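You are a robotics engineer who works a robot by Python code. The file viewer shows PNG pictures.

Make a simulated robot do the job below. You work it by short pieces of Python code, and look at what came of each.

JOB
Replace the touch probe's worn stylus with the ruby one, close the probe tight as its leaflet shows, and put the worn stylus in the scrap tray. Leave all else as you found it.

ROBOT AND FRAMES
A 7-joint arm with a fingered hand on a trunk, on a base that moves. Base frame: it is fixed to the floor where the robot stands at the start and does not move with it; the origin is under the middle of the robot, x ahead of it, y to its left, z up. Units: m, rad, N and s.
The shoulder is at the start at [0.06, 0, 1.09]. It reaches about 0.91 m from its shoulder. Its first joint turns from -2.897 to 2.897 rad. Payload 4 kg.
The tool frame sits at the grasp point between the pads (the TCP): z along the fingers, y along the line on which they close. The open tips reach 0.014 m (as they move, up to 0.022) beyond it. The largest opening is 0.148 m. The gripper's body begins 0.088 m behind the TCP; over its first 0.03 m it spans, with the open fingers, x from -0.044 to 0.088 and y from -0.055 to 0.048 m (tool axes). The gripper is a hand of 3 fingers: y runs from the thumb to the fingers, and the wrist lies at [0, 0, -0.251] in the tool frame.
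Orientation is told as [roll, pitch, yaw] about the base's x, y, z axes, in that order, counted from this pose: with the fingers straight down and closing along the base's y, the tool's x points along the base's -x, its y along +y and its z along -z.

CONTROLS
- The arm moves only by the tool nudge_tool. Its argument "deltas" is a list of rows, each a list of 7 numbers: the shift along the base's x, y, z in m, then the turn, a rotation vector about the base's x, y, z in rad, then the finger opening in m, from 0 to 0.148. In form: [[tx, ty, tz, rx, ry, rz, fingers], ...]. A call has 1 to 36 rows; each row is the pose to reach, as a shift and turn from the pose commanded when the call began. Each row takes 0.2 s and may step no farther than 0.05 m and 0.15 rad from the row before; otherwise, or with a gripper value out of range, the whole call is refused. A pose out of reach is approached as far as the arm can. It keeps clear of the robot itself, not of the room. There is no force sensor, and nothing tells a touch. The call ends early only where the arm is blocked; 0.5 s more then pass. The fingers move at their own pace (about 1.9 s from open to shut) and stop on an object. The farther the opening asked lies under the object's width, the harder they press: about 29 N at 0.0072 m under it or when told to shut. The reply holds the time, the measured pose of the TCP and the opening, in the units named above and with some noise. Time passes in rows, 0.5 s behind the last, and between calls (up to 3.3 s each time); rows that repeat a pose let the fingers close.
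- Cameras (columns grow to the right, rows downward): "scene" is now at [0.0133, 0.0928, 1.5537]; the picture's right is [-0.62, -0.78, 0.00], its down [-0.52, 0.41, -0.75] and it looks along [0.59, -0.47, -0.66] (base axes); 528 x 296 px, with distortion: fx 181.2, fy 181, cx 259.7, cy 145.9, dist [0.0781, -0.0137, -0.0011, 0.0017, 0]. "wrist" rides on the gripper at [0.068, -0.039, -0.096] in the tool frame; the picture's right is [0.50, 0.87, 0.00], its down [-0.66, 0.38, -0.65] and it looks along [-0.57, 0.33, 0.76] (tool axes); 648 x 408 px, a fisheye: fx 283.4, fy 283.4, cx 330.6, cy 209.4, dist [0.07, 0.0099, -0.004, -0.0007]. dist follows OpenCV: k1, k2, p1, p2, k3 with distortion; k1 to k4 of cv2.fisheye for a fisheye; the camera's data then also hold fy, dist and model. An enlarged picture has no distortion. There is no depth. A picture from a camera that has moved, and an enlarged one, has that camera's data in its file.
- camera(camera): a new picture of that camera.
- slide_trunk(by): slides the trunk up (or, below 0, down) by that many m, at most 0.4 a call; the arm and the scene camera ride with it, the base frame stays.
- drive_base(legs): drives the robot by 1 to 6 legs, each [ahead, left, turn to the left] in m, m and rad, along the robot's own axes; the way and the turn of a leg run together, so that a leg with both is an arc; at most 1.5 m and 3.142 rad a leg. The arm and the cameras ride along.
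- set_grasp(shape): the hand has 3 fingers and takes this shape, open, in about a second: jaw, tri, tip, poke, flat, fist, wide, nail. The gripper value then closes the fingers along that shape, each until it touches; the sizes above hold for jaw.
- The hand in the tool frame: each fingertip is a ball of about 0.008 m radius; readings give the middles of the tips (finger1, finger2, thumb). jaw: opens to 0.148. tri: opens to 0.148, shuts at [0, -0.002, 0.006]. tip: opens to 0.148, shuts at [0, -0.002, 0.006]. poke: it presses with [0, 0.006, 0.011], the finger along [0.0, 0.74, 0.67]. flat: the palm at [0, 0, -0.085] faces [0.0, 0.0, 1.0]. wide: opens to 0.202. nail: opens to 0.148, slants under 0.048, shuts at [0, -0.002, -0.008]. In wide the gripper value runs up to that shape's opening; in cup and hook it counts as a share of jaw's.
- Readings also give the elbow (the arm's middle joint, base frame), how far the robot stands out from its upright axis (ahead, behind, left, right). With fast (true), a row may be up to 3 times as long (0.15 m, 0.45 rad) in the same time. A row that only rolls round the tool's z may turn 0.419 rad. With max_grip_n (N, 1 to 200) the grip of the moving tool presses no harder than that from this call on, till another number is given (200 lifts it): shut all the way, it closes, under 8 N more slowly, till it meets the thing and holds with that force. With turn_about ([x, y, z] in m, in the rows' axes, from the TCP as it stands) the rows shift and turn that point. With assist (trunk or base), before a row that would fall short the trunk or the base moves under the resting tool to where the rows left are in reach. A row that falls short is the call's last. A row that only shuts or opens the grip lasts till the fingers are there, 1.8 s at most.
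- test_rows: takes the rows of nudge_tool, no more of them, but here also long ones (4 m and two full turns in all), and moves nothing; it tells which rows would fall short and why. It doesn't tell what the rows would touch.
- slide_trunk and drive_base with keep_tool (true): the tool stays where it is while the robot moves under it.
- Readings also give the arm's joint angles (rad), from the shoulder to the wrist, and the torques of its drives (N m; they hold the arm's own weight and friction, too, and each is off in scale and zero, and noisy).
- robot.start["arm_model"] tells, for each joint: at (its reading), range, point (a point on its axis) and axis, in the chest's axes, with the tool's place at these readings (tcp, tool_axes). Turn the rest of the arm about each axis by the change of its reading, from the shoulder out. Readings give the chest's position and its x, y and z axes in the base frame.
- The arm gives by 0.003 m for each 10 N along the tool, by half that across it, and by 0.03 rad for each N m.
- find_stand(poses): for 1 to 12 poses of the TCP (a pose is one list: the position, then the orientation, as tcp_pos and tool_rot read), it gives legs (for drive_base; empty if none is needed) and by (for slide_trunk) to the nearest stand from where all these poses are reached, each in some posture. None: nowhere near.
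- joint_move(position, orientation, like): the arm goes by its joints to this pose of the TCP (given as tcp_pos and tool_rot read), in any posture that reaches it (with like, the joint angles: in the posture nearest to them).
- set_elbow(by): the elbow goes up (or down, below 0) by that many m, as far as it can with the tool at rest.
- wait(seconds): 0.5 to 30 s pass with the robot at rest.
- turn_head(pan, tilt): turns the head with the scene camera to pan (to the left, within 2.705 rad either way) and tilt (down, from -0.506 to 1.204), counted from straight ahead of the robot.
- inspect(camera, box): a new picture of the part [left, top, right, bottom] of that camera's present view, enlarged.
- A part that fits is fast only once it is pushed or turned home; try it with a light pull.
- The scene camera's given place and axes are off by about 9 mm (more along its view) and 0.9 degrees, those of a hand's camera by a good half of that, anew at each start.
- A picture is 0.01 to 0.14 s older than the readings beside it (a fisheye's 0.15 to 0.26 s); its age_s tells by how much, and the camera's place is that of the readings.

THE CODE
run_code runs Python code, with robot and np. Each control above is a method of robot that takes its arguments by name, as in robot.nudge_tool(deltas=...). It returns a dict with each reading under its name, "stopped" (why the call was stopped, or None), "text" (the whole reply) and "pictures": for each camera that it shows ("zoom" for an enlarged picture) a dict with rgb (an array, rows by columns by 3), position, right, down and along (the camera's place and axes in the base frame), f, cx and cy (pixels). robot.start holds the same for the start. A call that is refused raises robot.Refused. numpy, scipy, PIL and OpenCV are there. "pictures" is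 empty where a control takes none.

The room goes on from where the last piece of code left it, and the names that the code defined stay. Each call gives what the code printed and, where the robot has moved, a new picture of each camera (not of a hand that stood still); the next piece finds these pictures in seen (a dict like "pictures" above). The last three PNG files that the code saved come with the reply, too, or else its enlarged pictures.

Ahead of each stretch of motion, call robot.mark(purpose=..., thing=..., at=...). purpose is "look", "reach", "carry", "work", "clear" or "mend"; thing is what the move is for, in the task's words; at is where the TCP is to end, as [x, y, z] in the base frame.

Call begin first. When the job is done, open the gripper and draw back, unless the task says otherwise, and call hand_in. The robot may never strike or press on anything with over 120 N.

Request:
begin()

```text
The code runs in /workdir/runs/start0.
clock: 0.0
tcp_pos: [0.2611, -0.2981, 1.1777]
tool_rot: [-0.002, 0.0, 0.0]
opening: 0.1476
shape: jaw
fingertips: [[0.0707, 0.0407, 0.0055], [-0.0711, 0.041, 0.0057], [0.0005, -0.0816, 0.0066]]
joint angles: [-0.728, -0.333, -1.388, 1.686, -0.328, 1.52, -2.203]
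joint torques: [0.02, 3.86, 2.69, -6.51, -0.09, -0.03, -0.02]
elbow: [0.0083, -0.0971, 1.4099]
trunk travel left (down, up): [-0.525, 0.065]
robot x, y, heading: [0.0028, -0.0015, -0.001]
stands out: [0.344, 0.285, 0.329, 0.388]
chest position: [0.0008, 0.0003, 1.0897]
chest axes: [[1.0, 0.0, 0.0], [0.0, 1.0, 0.0], [0.0, 0.0, 1.0]]
head pan, tilt: [-0.67, 0.723]
at 0 s; pictures: scene, wrist
```

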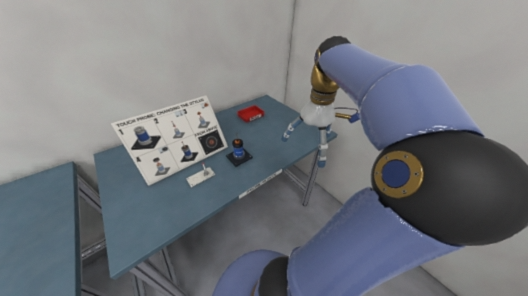

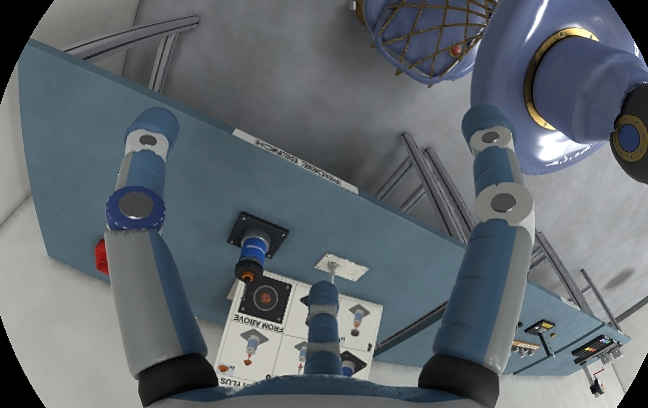

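```python
print(robot.start.keys())
for k,v in robot.start['pictures'].items():
    print(k,{a:(b if a!='rgb' else b.shape) for a,b in v.items()})
print(robot.start['arm_model'])
r=robot.inspect(camera='scene',box=[105,90,235,190])
r=robot.inspect(camera='scene',box=[180,125,270,195])
r=robot.inspect(camera='wrist',box=[205,195,395,385])
print(r['text'])
```

```text
dict_keys(['stopped', 'text', 'clock', 'tcp_pos', 'tool_rot', 'opening', 'shape', 'fingertips', 'joint angles', 'joint torques', 'elbow', 'trunk travel left (down, up)', 'robot x, y, heading', 'stands out', 'chest position', 'chest axes', 'head pan, tilt', 'pictures', 'arm_model'])
scene {'position': array([0.0133, 0.0928, 1.5537]), 'right': array([-0.6208, -0.7839,  0.    ]), 'down': array([-0.5189,  0.4109, -0.7496]), 'along': array([ 0.5877, -0.4654, -0.6619]), 'f': 181.2, 'cx': 259.7, 'cy': 145.9, 'fy': 181.0, 'dist': array([ 0.0781, -0.0137, -0.0011,  0.0017,  0.    ]), 'model': 'radial', 'age_s': 0.049, 'rgb': (296, 528, 3)}
wrist {'position': array([ 0.1945, -0.3368,  1.2743]), 'right': array([-4.997e-01,  8.662e-01, -6.000e-04]), 'down': array([0.6555, 0.3785, 0.6535]), 'along': array([ 0.5662,  0.3262, -0.7569]), 'f': 283.4, 'cx': 330.6, 'cy': 209.4, 'fy': 283.4, 'dist': array([ 0.07  ,  0.0099, -0.004 , -0.0007]), 'model': 'fisheye', 'age_s': 0.21, 'rgb': (408, 648, 3)}
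{'at': [-0.72867, -0.33318, -1.38806, 1.68564, -0.32812, 1.52001, -2.20313], 'range': [[-2.86234, 2.86234], [-1.46608, 2.05949], [-2.56563, 2.56563], [0.03491, 2.56563], [-2.86234, 2.86234], [-2.00713, 2.00713], [-3.00197, 3.00197]], 'point': [[0.06, 0.0, -0.1617], [0.06, 0.0, 0.0002], [0.0354, -0.022, 0.0956], [0.0065, -0.0959, 0.3205], [0.0843, -0.1675, 0.3499], [0.2615, -0.2973, 0.3391], [0.2615, -0.2974, 0.2691]], 'axis': [[0.0, 0.0, -1.0], [-0.6658, 0.7461, 0.0], [-0.244, -0.2178, 0.945], [0.5723, 0.7544, 0.3216], [0.8057, -0.5903, -0.0492], [0.591, 0.8067, -0.0002], [0.0011, -0.001, -1.0]], 'slides': [False, False, False, False, False, False, False], 'tcp': [0.2617, -0.2976, 0.0884], 'tool_axes': [[-1.0, -0.0001, -0.0011], [-0.0001, 1.0, -0.001], [0.0011, -0.001, -1.0]]}
2.91 times; it has an f, cx and cy of its own
at 0 s; pictures: 002_zoom.png, 003_zoom.png, 004_zoom.png
```

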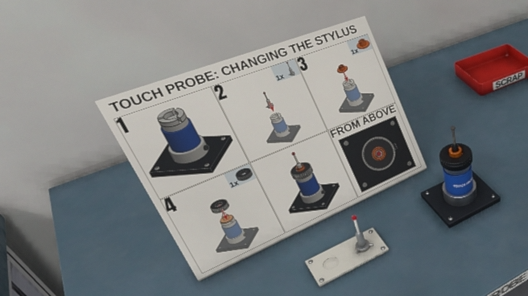

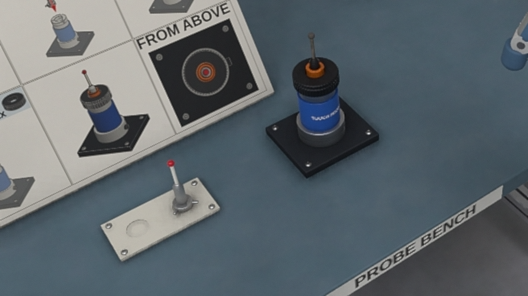

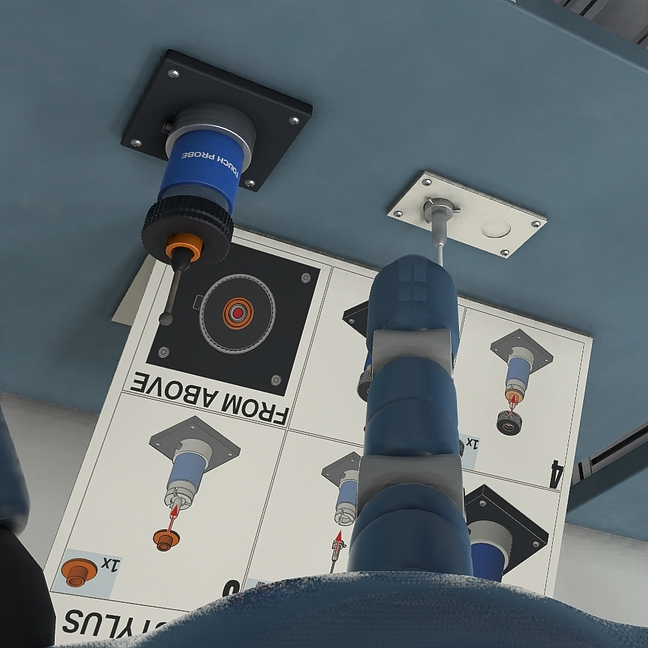

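```python
from PIL import Image
def up(r,name,s=2):
    im=r['pictures']['zoom']['rgb']; Image.fromarray(im).resize((im.shape[1]*s,im.shape[0]*s),Image.LANCZOS).save(name)
    return r['pictures']['zoom']
z1=up(robot.inspect(camera='scene',box=[112,108,192,158]),'a.png')
z2=up(robot.inspect(camera='scene',box=[132,138,212,188]),'b.png')
z3=up(robot.inspect(camera='scene',box=[160,95,240,160]),'c.png')
```

```text
at 0 s; pictures: a.png, b.png, c.png
```

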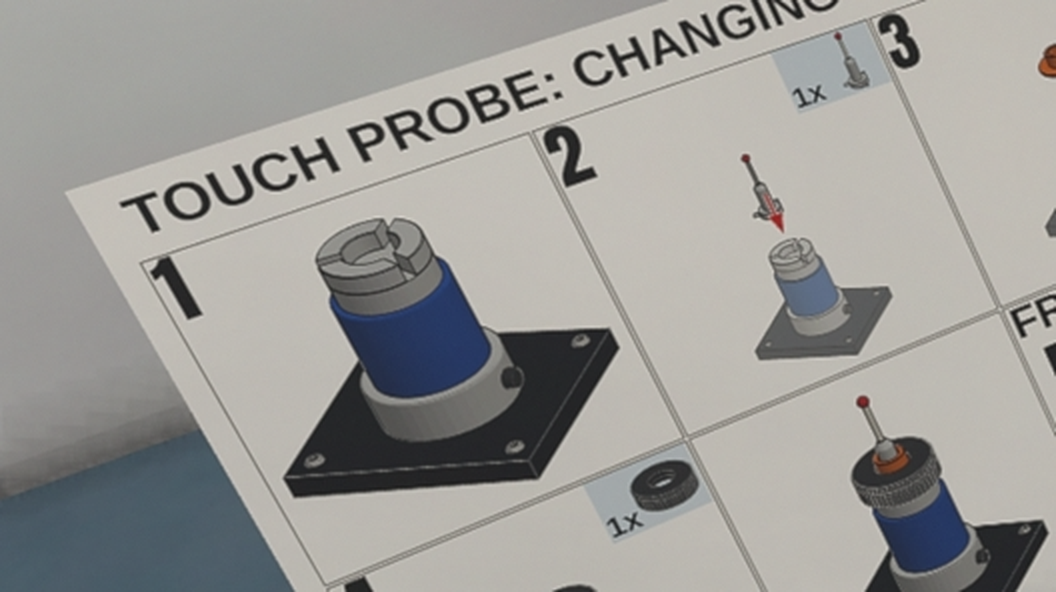

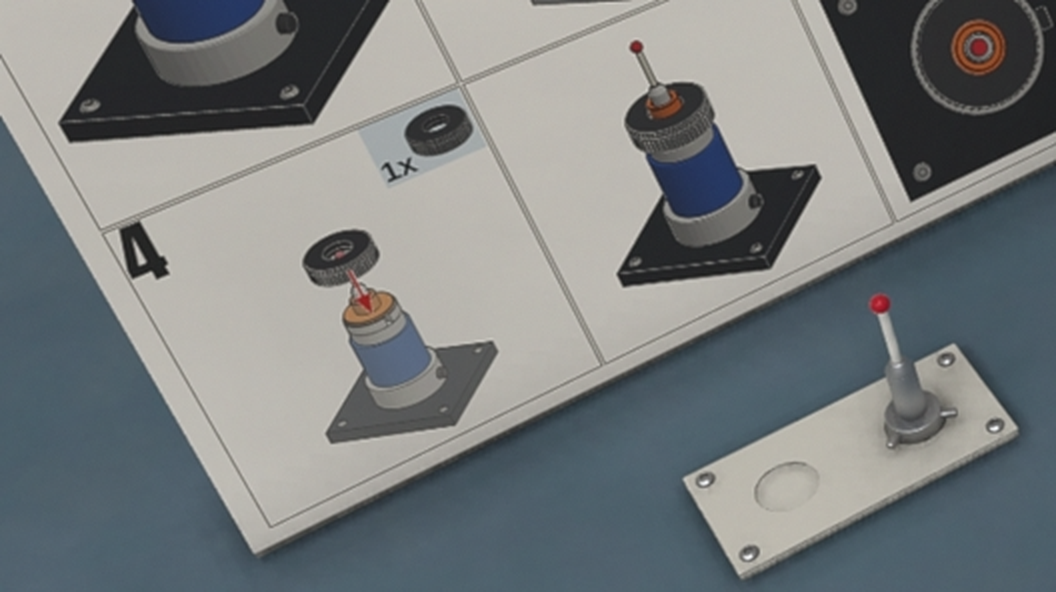

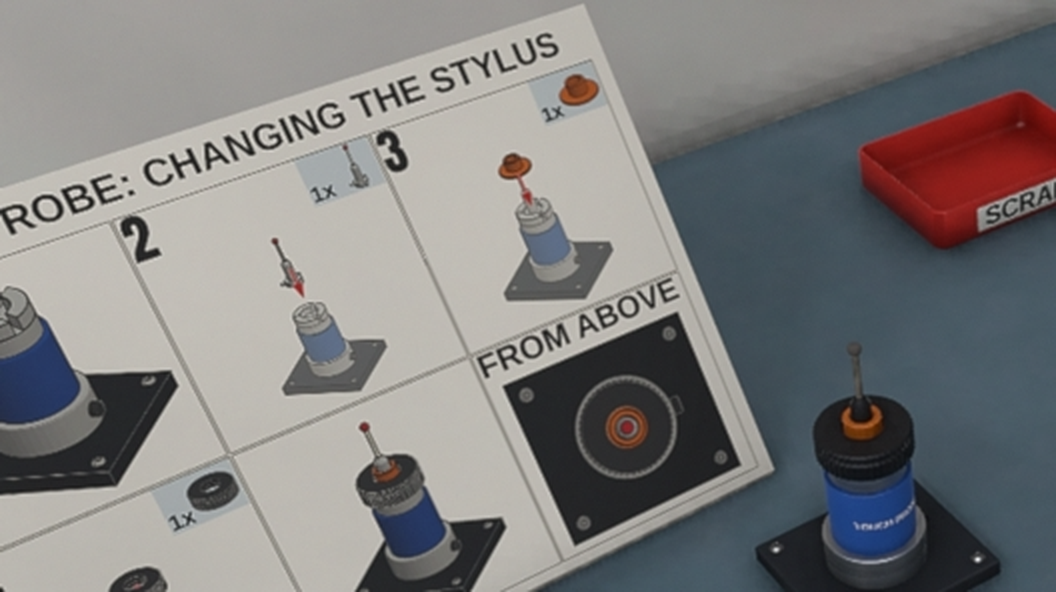

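```python
Z={}
def zoom(cam,box,name,s=2):
    r=robot.inspect(camera=cam,box=box); z=r['pictures']['zoom']; Z[name]=z
    im=z['rgb']; Image.fromarray(im).resize((im.shape[1]*s,im.shape[0]*s),Image.LANCZOS).save(name+'.png'); z['s']=s
    print(name,im.shape,{a:b for a,b in z.items() if a!='rgb'})
    return z
zoom('scene',[178,128,266,178],'s0')
zoom('wrist',[205,200,313,308],'w0')
zoom('wrist',[290,215,398,323],'w1')
```

```text
s0 (296, 528, 3) {'position': array([0.0133, 0.0928, 1.5537]), 'right': array([-0.6208, -0.7839,  0.    ]), 'down': array([-0.5189,  0.4109, -0.7496]), 'along': array([ 0.5877, -0.4654, -0.6619]), 'f': 1074.4, 'cx': 484.4, 'cy': 105.8, 'age_s': 0.049, 's': 2}
w0 (648, 648, 3) {'position': array([ 0.1945, -0.3368,  1.2743]), 'right': array([-4.997e-01,  8.662e-01, -6.000e-04]), 'down': array([0.6555, 0.3785, 0.6535]), 'along': array([ 0.5662,  0.3262, -0.7569]), 'f': 1538.1, 'cx': 743.4, 'cy': 58.6, 'age_s': 0.21, 's': 2}
w1 (648, 648, 3) {'position': array([ 0.1945, -0.3368,  1.2743]), 'right': array([-4.997e-01,  8.662e-01, -6.000e-04]), 'down': array([0.6555, 0.3785, 0.6535]), 'along': array([ 0.5662,  0.3262, -0.7569]), 'f': 1597.4, 'cx': 242.5, 'cy': -31.6, 'age_s': 0.21, 's': 2}
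at 0 s; pictures: s0.png, w0.png, w1.png
```

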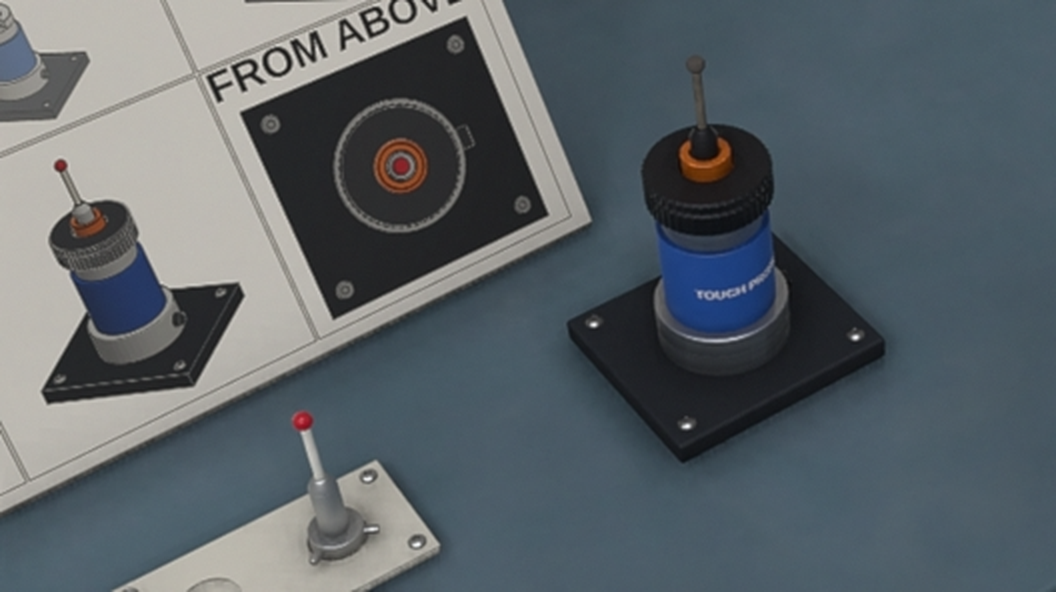

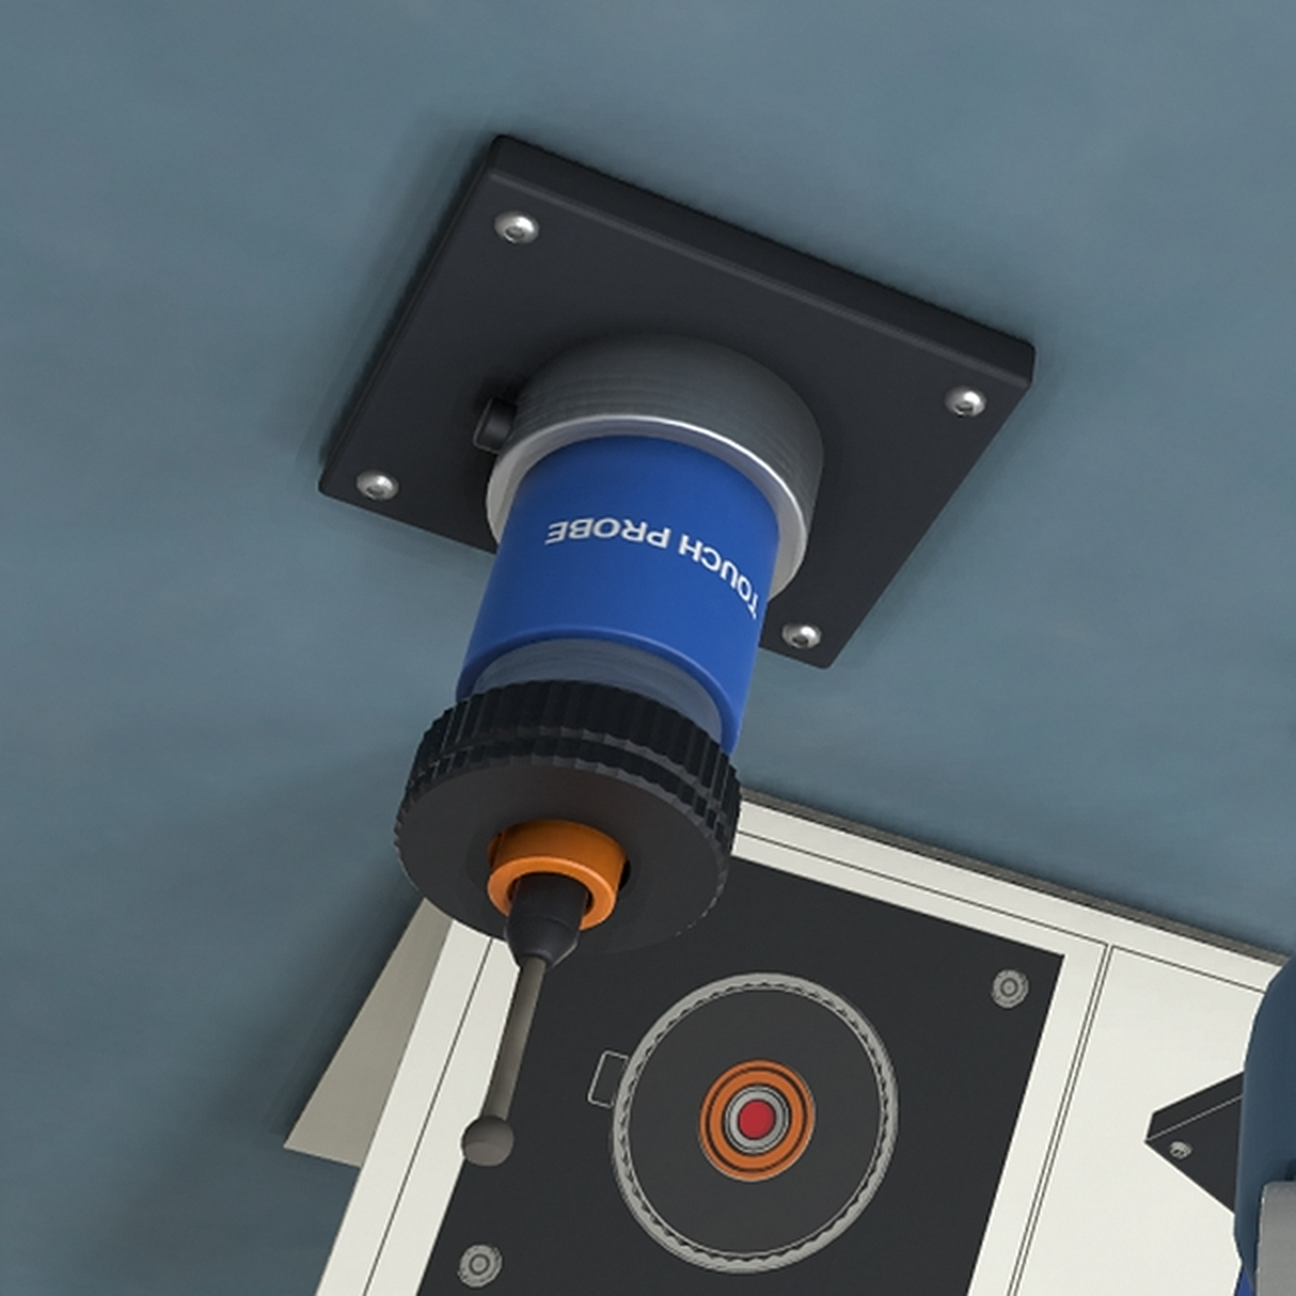

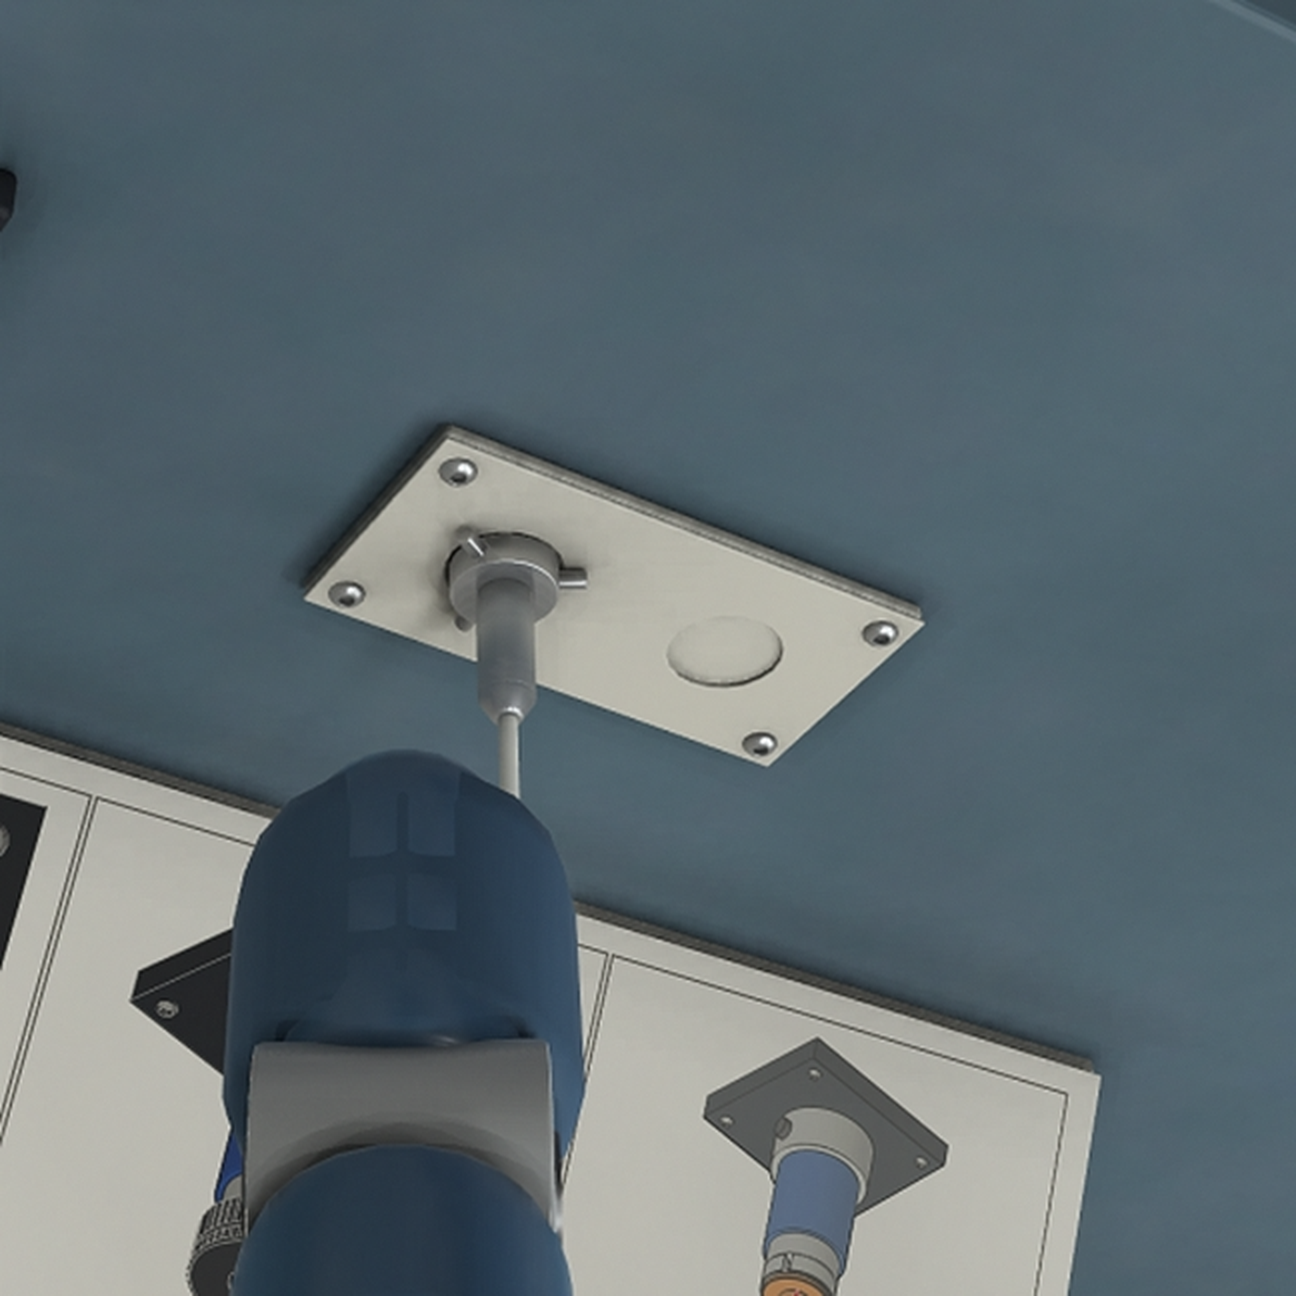

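```python
def ray(z,u,v):
    s=z.get('s',1); u=(u+0.5)/s-0.5; v=(v+0.5)/s-0.5
    d=z['along']+z['right']*(u-z['cx'])/z['f']+z['down']*(v-z['cy'])/z['f']
    return np.array(z['position']),d/np.linalg.norm(d)
def tri(*obs):
    A=np.zeros((3,3));b=np.zeros(3);R=[ray(Z[n],u,v) for n,u,v in obs]
    for p,d in R:
        M=np.eye(3)-np.outer(d,d);A+=M;b+=M@p
    X=np.linalg.solve(A,b)
    return X.round(4),[round(float(np.linalg.norm(np.cross(X-p,d))),4) for p,d in R]
def onz(n,u,v,h):
    p,d=ray(Z[n],u,v);return (p+d*(h-p[2])/d[2]).round(4)
def proj(n,X):
    z=Z[n];q=np.array(X)-z['position'];s=z.get('s',1)
    return np.array([(z['cx']+z['f']*q@z['right']/(q@z['along'])+0.5)*s-0.5,(z['cy']+z['f']*q@z['down']/(q@z['along'])+0.5)*s-0.5])
print(tri(('s0',686,424),('w0',965,402)))
print(tri(('s0',856,336),('w0',516,227)))
print(tri(('s0',594,323),('w0',801,635)))
print('tip',tri(('s0',696,64),('w0',487,1141)))
print('orange top',tri(('s0',705,152),('w0',551,895)))
print('cap top',tri(('s0',707,163),('w0',562,858)))
print('holder',tri(('s0',417,542),('w1',458,471)),tri(('s0',368,476),('w1',346,594)))
zoom('scene',[206,85,294,135],'s1')
zoom('scene',[160,150,248,200],'s2')
zoom('scene',[80,80,360,296],'s3')
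```

```text
(array([ 0.6013, -0.2114,  0.8657]), [0.0076, 0.0076])
(array([ 0.5949, -0.2994,  0.8708]), [0.0076, 0.0076])
(array([ 0.68  , -0.2127,  0.8664]), [0.0074, 0.0074])
tip (array([ 0.6346, -0.2559,  1.0191]), [0.0041, 0.0041])
orange top (array([ 0.6354, -0.2558,  0.9731]), [0.0053, 0.0053])
cap top (array([ 0.635 , -0.256 ,  0.9666]), [0.0049, 0.0049])
holder (array([ 0.6247, -0.0907,  0.8539]), [0.0078, 0.0078]) (array([ 0.6706, -0.0914,  0.8544]), [0.0076, 0.0076])
s1 (296, 528, 3) {'position': array([0.0133, 0.0928, 1.5537]), 'right': array([-0.6208, -0.7839,  0.    ]), 'down': array([-0.5189,  0.4109, -0.7496]), 'along': array([ 0.5877, -0.4654, -0.6619]), 'f': 1083.0, 'cx': 321.5, 'cy': 360.8, 'age_s': 0.049, 's': 2}
s2 (296, 528, 3) {'position': array([0.0133, 0.0928, 1.5537]), 'right': array([-0.6208, -0.7839,  0.    ]), 'down': array([-0.5189,  0.4109, -0.7496]), 'along': array([ 0.5877, -0.4654, -0.6619]), 'f': 1079.6, 'cx': 590.0, 'cy': -24.6, 'age_s': 0.049, 's': 2}
s3 (296, 528, 3) {'position': array([0.0133, 0.0928, 1.5537]), 'right': array([-0.6208, -0.7839,  0.    ]), 'down': array([-0.5189,  0.4109, -0.7496]), 'along': array([ 0.5877, -0.4654, -0.6619]), 'f': 256.6, 'cx': 315.3, 'cy': 92.1, 'age_s': 0.049, 's': 2}
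at 0 s; pictures: s1.png, s2.png, s3.png
```

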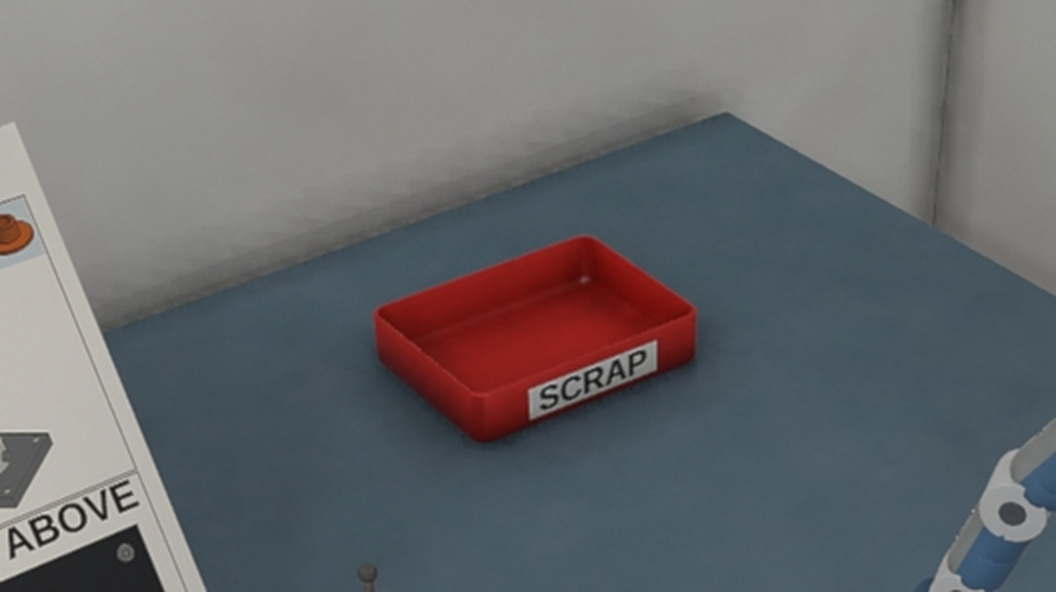

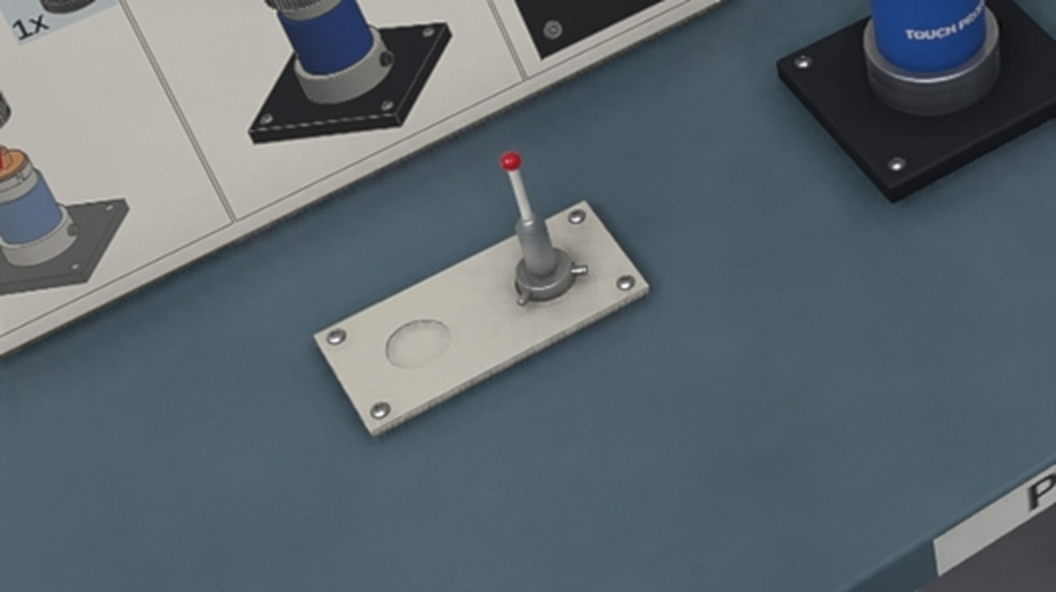

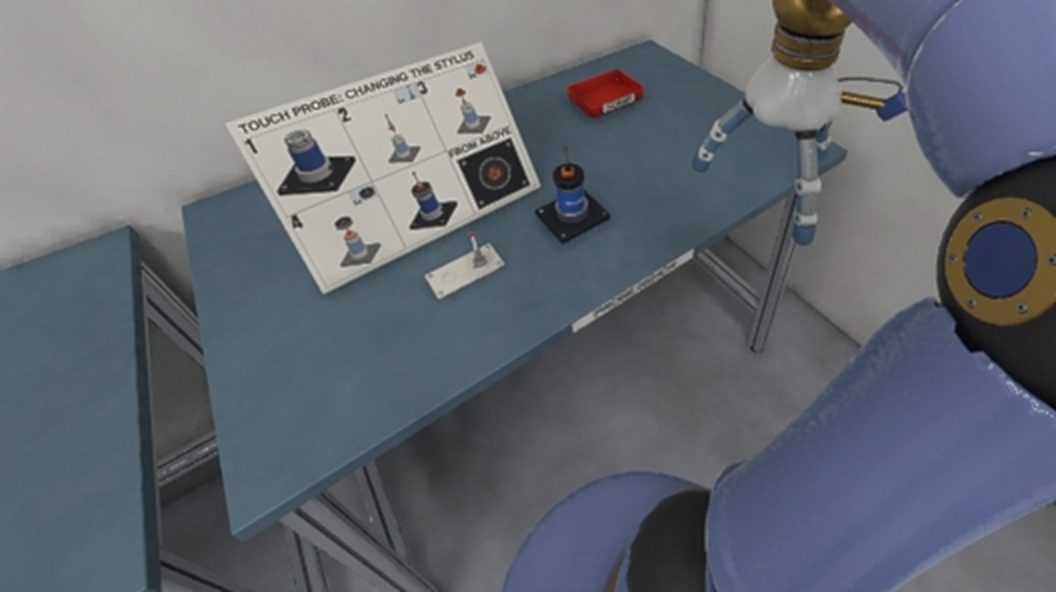

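```python
H=0.85
for nm,(u,v) in dict(front_left=(233,532),front_mid=(573,324),front_r=(693,250),far_r=(655,41),far_l=(183,207),corner_r=(846,150),leaf_bl=(325,293),leaf_br=(541,188)).items(): print(nm,onz('s3',u,v,H))
print('tray bottom',[onz('s1',u,v,H) for u,v in [(484,443),(695,361),(378,358)]])
print('tray top',[onz('s1',u,v,H+0.03) for u,v in [(482,396),(697,311),(376,313),(585,235)]])
print('ruby',onz('s2',545,282,H+0.008), onz('s2',418,344,H+0.004))
for h in (1.0,1.05,1.1): print(h,onz('s3',226,122,h),onz('s3',482,42,h))
from scipy.spatial.transform import Rotation as Rot
AM=robot.start['arm_model']
def fk(q,chest=np.zeros(3),all=False):
    R=np.eye(3);t=np.zeros(3);pts=[]
    for i in range(7):
        a=np.array(AM['axis'][i]);a/=np.linalg.norm(a);p=np.array(AM['point'][i])
        pts.append(R@p+t+chest)
        Ri=Rot.from_rotvec(a*(q[i]-AM['at'][i])).as_matrix()
        t=R@(p-Ri@p)+t;R=R@Ri
    P=R@np.array(AM['tcp'])+t+chest;T=R@np.array(AM['tool_axes']).T
    return (P,T,pts) if all else (P,T)
print(fk(robot.start['joint angles'],np.array(robot.start['chest position'])))
print(robot.find_stand(poses=[[0.635,-0.256,0.96,0,0,0],[0.635,-0.256,1.08,0,0,0],[0.648,-0.07,0.87,0,0,0],[0.76,-0.5,0.89,0,0,0]])['text'])
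```

```text
front_left [0.4455 0.346  0.85  ]
front_mid [ 0.4338 -0.1228  0.85  ]
front_r [ 0.4285 -0.3789  0.85  ]
far_r [ 1.1094 -0.8677  0.85  ]
far_l [1.1352 0.3329 0.85  ]
corner_r [ 0.431  -0.8529  0.85  ]
leaf_bl [0.7414 0.1691 0.85  ]
leaf_br [ 0.7451 -0.2504  0.85  ]
tray bottom [array([ 0.885 , -0.4806,  0.85  ]), array([ 0.8776, -0.6314,  0.85  ]), array([ 0.9995, -0.4829,  0.85  ])]
tray top [array([ 0.8871, -0.4825,  0.88  ]), array([ 0.8831, -0.6368,  0.88  ]), array([ 1.0004, -0.4849,  0.88  ]), array([ 0.9981, -0.64  ,  0.88  ])]
ruby [ 0.6322 -0.061   0.858 ] [ 0.6379 -0.007   0.854 ]
1.0 [1.1212 0.193  1.    ] [ 1.1273 -0.3369  1.    ]
1.05 [1.0211 0.1839 1.05  ] [ 1.0267 -0.2981  1.05  ]
1.1 [0.9211 0.1749 1.1   ] [ 0.9261 -0.2593  1.1   ]
(array([ 0.26230827, -0.29731167,  1.1780047 ]), array([[-1.00000016e+00,  5.33191976e-04,  7.85661296e-04],
       [ 5.33633585e-04,  1.00000001e+00, -8.38054194e-04],
       [-7.86208284e-04, -8.37524923e-04, -1.00000045e+00]]))
legs: [[0.225, -0.3, 0.0]]
by: 0.0
at 0 s; pictures: scene, wrist
```

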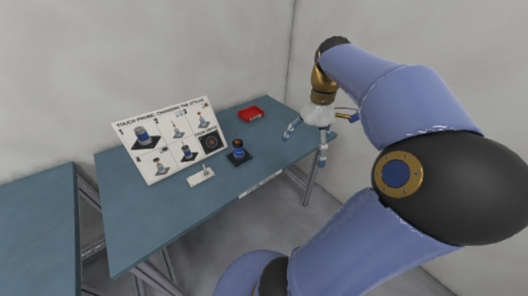

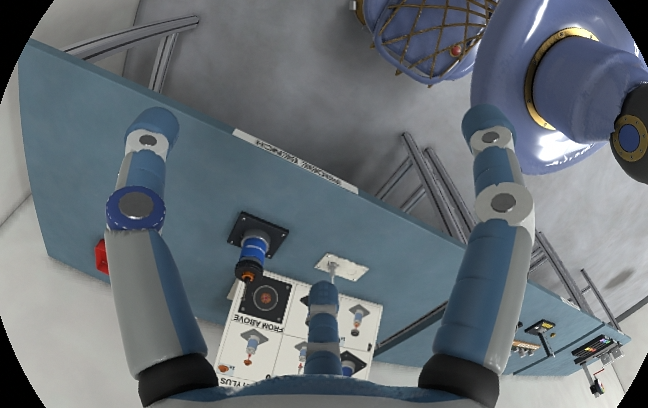

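```python
zoom('wrist',[330,0,600,200],'w2')
zoom('scene',[160,150,360,296],'s4')
for P in ([[0.635,-0.256,0.96,0,0,0],[0.635,-0.256,1.08,0,0,0],[0.64,-0.065,0.87,0,0,0]],
          [[0.635,-0.256,0.96,0,0,0],[0.635,-0.256,1.08,0,0,0],[0.64,-0.065,0.87,0,0,0],[0.92,-0.54,0.9,0,0,0]],
          [[0.635,-0.256,0.96,0,0,0],[0.635,-0.256,1.08,0,0,0],[0.64,-0.065,0.87,0,0,0],[0.92,-0.54,0.9,0,-0.6,-0.4]]):
    print(robot.find_stand(poses=P)['text'])
```

```text
w2 (648, 648, 3) {'position': array([ 0.1945, -0.3368,  1.2743]), 'right': array([-4.997e-01,  8.662e-01, -6.000e-04]), 'down': array([0.6555, 0.3785, 0.6535]), 'along': array([ 0.5662,  0.3262, -0.7569]), 'f': 413.6, 'cx': 0.9, 'cy': 582.0, 'age_s': 0.21, 's': 2}
s4 (296, 528, 3) {'position': array([0.0133, 0.0928, 1.5537]), 'right': array([-0.6208, -0.7839,  0.    ]), 'down': array([-0.5189,  0.4109, -0.7496]), 'along': array([ 0.5877, -0.4654, -0.6619]), 'f': 382.6, 'cx': 263.8, 'cy': -8.6, 'age_s': 0.049, 's': 2}
legs: [[0.15, -0.075, 0.0]]
by: 0.0
legs: [[0.45, -0.375, 0.0]]
by: -0.2
legs: [[0.225, -0.3, 0.0]]
by: 0.0
at 0 s; pictures: scene, wrist, w2.png, s4.png
```

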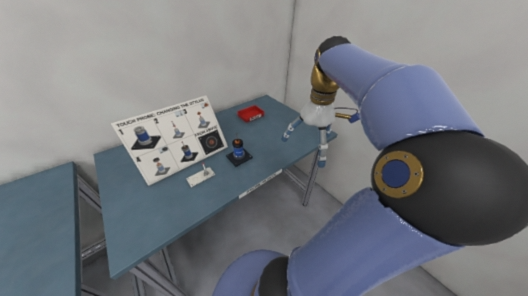

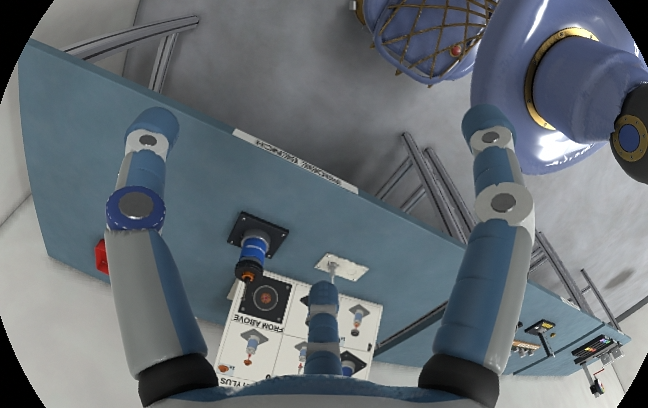

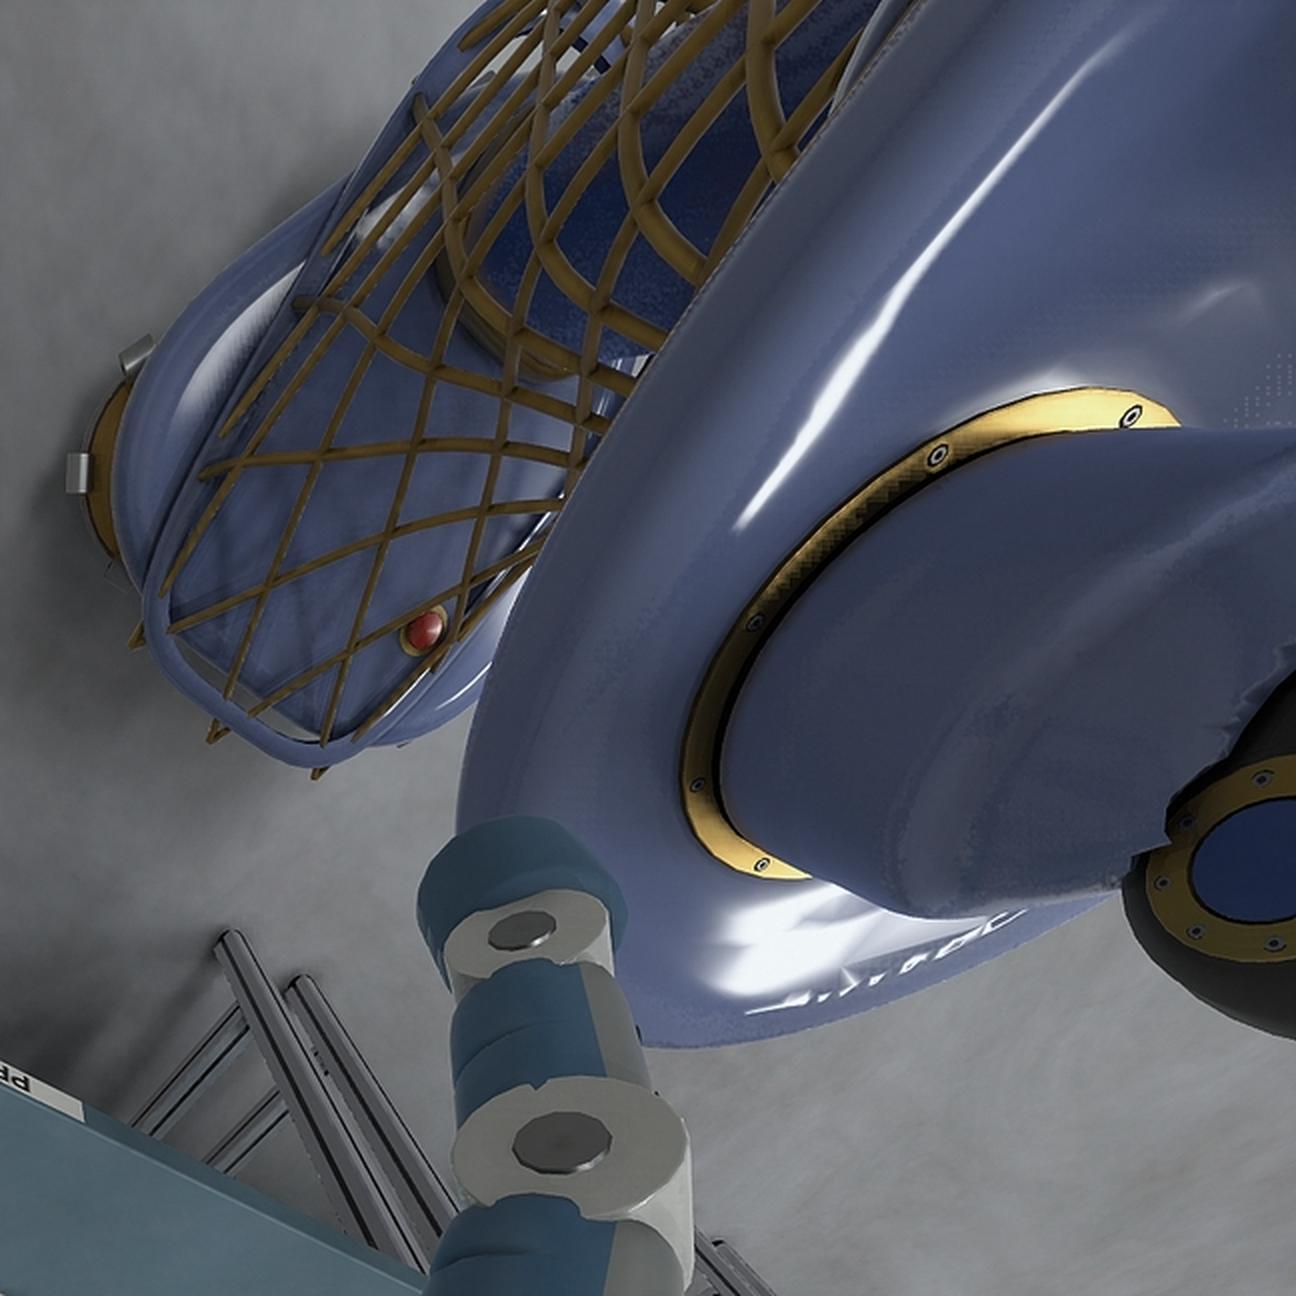

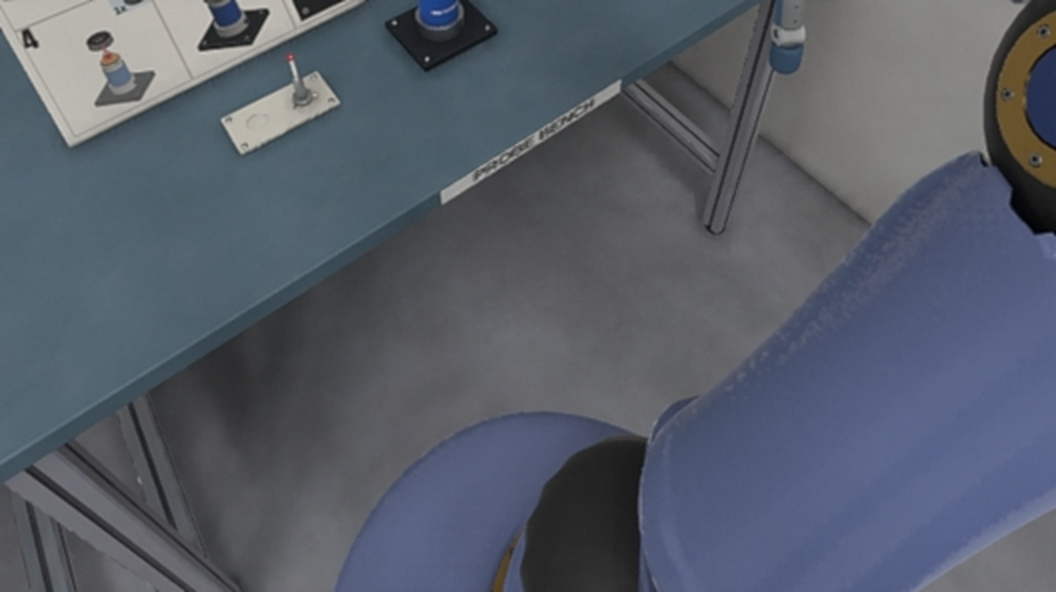

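```python
for h in (0.8,0.85,0.9):
    print(h,[onz('s4',u,v,h)[:2].tolist() for u,v in [(337,590),(380,500),(450,436),(540,411),(630,430)]])
    print(h,[onz('w2',u,v,h)[:2].tolist() for u,v in [(830,120),(680,320),(510,600),(457,810),(680,1047),(900,1005),(1100,905)]])
print('edge by wrist',onz('w2',0,1063,0.83),onz('w2',420,1275,0.83))
from scipy.optimize import least_squares
RNG=np.array(AM['range'])
T0=np.diag([-1.,1,-1])
def Rtool(rpy): return Rot.from_euler('xyz',rpy).as_matrix()@T0
def ik(P,T,q0,chest,w=0.002):
    def res(q):
        p,t=fk(q,chest)
        return np.r_[p-P,0.2*Rot.from_matrix(t@T.T).as_rotvec(),w*(q-q0)[:6]]
    s=least_squares(res,np.clip(q0,RNG[:,0]+1e-3,RNG[:,1]-1e-3),bounds=(RNG[:,0],RNG[:,1]))
    return s.x,np.linalg.norm(res(s.x)[:6])
q0=np.array(robot.start['joint angles'])
for b in ([0.17,-0.2],[0.17,-0.3],[0.15,-0.15]):
  ch=np.array([b[0],b[1],1.09]);print(b)
  for P,r in [([0.635,-0.256,0.96],[0,0,0]),([0.635,-0.256,1.08],[0,0,0]),([0.64,-0.065,0.88],[0,0,0]),([0.92,-0.54,0.9],[0,-0.6,-0.4]),([0.92,-0.54,0.9],[0,-0.8,-0.4])]:
    q,e=ik(np.array(P),Rtool(r),q0,ch);print(P,q.round(2),round(e,4),fk(q,ch,True)[2][3].round(2))
```

```text
0.8 [[0.2121, 0.1265], [0.244, 0.0694], [0.2479, -0.0042], [0.2141, -0.0801], [0.1518, -0.1334]]
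0.8 [[-0.0337, -0.1225], [0.0239, -0.1206], [0.1205, -0.1005], [0.1993, -0.0441], [0.23, 0.2111], [0.1395, 0.3037], [0.0454, 0.3317]]
0.85 [[0.1989, 0.1243], [0.2287, 0.071], [0.2323, 0.0022], [0.2008, -0.0686], [0.1427, -0.1184]]
0.85 [[-0.0097, -0.1451], [0.0419, -0.1434], [0.1283, -0.1254], [0.1988, -0.075], [0.2263, 0.1533], [0.1453, 0.2362], [0.0612, 0.2612]]
0.9 [[0.1857, 0.122], [0.2134, 0.0725], [0.2168, 0.0086], [0.1875, -0.0571], [0.1335, -0.1034]]
0.9 [[0.0144, -0.1677], [0.0599, -0.1662], [0.1361, -0.1503], [0.1983, -0.1058], [0.2225, 0.0956], [0.1511, 0.1687], [0.0769, 0.1908]]
edge by wrist [ 0.4531 -0.1896  0.83  ] [0.4607 0.2032 0.83  ]
[0.17, -0.2]
[0.635, -0.256, 0.96] [-0.56  0.45 -0.85  1.97  0.43  0.91 -2.08] 0.0 [ 0.39 -0.13  1.38]
[0.635, -0.256, 1.08] [-0.7   0.28 -1.    1.77  0.25  1.22 -1.94] 0.0 [ 0.34 -0.15  1.41]
[0.64, -0.065, 0.88] [-0.78  0.61 -0.57  1.94  0.48  0.73 -1.65] 0.0 [ 0.4  -0.06  1.35]
[0.92, -0.54, 0.9] [ 0.29  1.15 -0.45  0.88  0.7   0.62 -1.99] 0.0001 [ 0.53 -0.31  1.2 ]
[0.92, -0.54, 0.9] [ 0.06  1.18 -0.82  1.18 -1.5  -0.53  0.48] 0.0001 [ 0.55 -0.25  1.19]
[0.17, -0.3]
[0.635, -0.256, 0.96] [-0.76  0.42 -0.79  1.97  0.38  0.9  -1.8 ] 0.0 [ 0.37 -0.21  1.39]
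[0.635, -0.256, 1.08] [-0.89  0.26 -0.93  1.78  0.22  1.21 -1.66] 0.0 [ 0.32 -0.23  1.41]
[0.64, -0.065, 0.88] [-0.9   0.68 -0.5   1.77  0.43  0.8  -1.39] 0.0 [ 0.39 -0.13  1.33]
[0.92, -0.54, 0.9] [ 0.1   1.01 -0.42  1.18  0.59  0.45 -1.86] 0.0001 [ 0.53 -0.34  1.24]
[0.92, -0.54, 0.9] [ 0.25  0.92 -0.1   1.4  -0.23  0.03 -1.22] 0.0001 [ 0.51 -0.37  1.27]
[0.15, -0.15]
[0.635, -0.256, 0.96] [-0.41  0.53 -0.84  1.86  0.48  0.97 -2.21] 0.0 [ 0.4  -0.1   1.37]
[0.635, -0.256, 1.08] [-0.5   0.39 -0.97  1.66  0.33  1.27 -2.1 ] 0.0 [ 0.35 -0.11  1.39]
[0.64, -0.065, 0.88] [-0.67  0.63 -0.6   1.91  0.51  0.76 -1.8 ] 0.0 [ 0.4  -0.03  1.34]
[0.92, -0.54, 0.9] [-2.52 -1.47 -2.29  0.25 -0.83  0.89 -1.6 ] 0.0039 [ 0.5  -0.32  1.1 ]
[0.92, -0.54, 0.9] [-2.26 -1.37 -2.13  0.85 -1.36  0.55 -1.12] 0.0001 [ 0.45 -0.39  1.14]
at 0 s; pictures: none, as the robot has not moved
```

```python
robot.mark(purpose='reach',thing='touch probe cap',at=[0.42,-0.52,1.178])
r=robot.drive_base(legs=[[0.16,-0.22,0]])
print(r['text'])
c=robot.camera(camera='wrist');print(c.keys());print(c['text'])
```

```text
clock: 2.3
tcp_pos: [0.4211, -0.5193, 1.1774]
tool_rot: [-0.003, -0.002, -0.008]
opening: 0.1476
shape: jaw
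fingertips: [[0.0707, 0.0407, 0.0055], [-0.0711, 0.041, 0.0057], [0.0005, -0.0816, 0.0066]]
joint angles: [-0.73, -0.333, -1.388, 1.686, -0.328, 1.52, -2.203]
joint torques: [0.37, 3.93, 2.83, -6.5, -0.08, -0.1, -0.04]
elbow: [0.1697, -0.3152, 1.4106]
trunk travel left (down, up): [-0.525, 0.065]
robot x, y, heading: [0.1606, -0.2227, -0.012]
stands out: [0.344, 0.324, 0.33, 0.388]
chest position: [0.1631, -0.2208, 1.0898]
chest axes: [[1.0, -0.0075, 0.0001], [0.0075, 1.0, -0.0001], [-0.0001, 0.0001, 1.0]]
head pan, tilt: [-0.67, 0.723]
dict_keys(['stopped', 'text', 'taken', 'pictures'])
taken
at 2 s; pictures: scene, wrist
```

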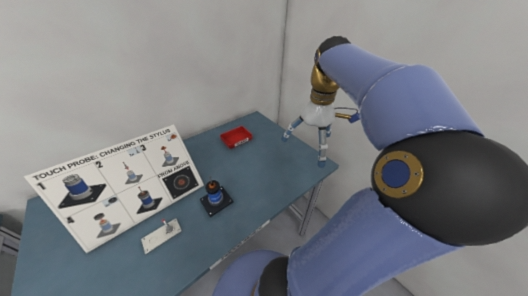

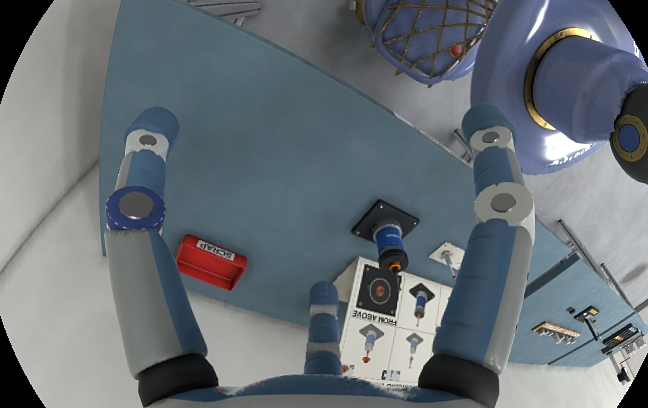

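```python
zoom('wrist',[340,192,448,300],'w3')
zoom('scene',[170,172,258,222],'s5')
zoom('scene',[120,208,208,258],'s6')
```

```text
w3 (648, 648, 3) {'position': array([ 0.3543, -0.5596,  1.2747]), 'right': array([-0.4935,  0.8698, -0.0022]), 'down': array([0.6573, 0.3747, 0.6539]), 'along': array([ 0.5695,  0.3213, -0.7566]), 'f': 1568.0, 'cx': -52.0, 'cy': 104.2, 'age_s': 0.205, 's': 2}
s5 (296, 528, 3) {'position': array([ 0.177 , -0.128 ,  1.5537]), 'right': array([-0.6267, -0.7793,  0.    ]), 'down': array([-0.5157,  0.4147, -0.7497]), 'along': array([ 0.5842, -0.4699, -0.6617]), 'f': 1083.0, 'cx': 533.0, 'cy': -154.1, 'age_s': 0.045, 's': 2}
s6 (296, 528, 3) {'position': array([ 0.177 , -0.128 ,  1.5537]), 'right': array([-0.6267, -0.7793,  0.    ]), 'down': array([-0.5157,  0.4147, -0.7497]), 'along': array([ 0.5842, -0.4699, -0.6617]), 'f': 1086.5, 'cx': 817.4, 'cy': -358.3, 'age_s': 0.045, 's': 2}
at 2 s; pictures: w3.png, s5.png, s6.png
```

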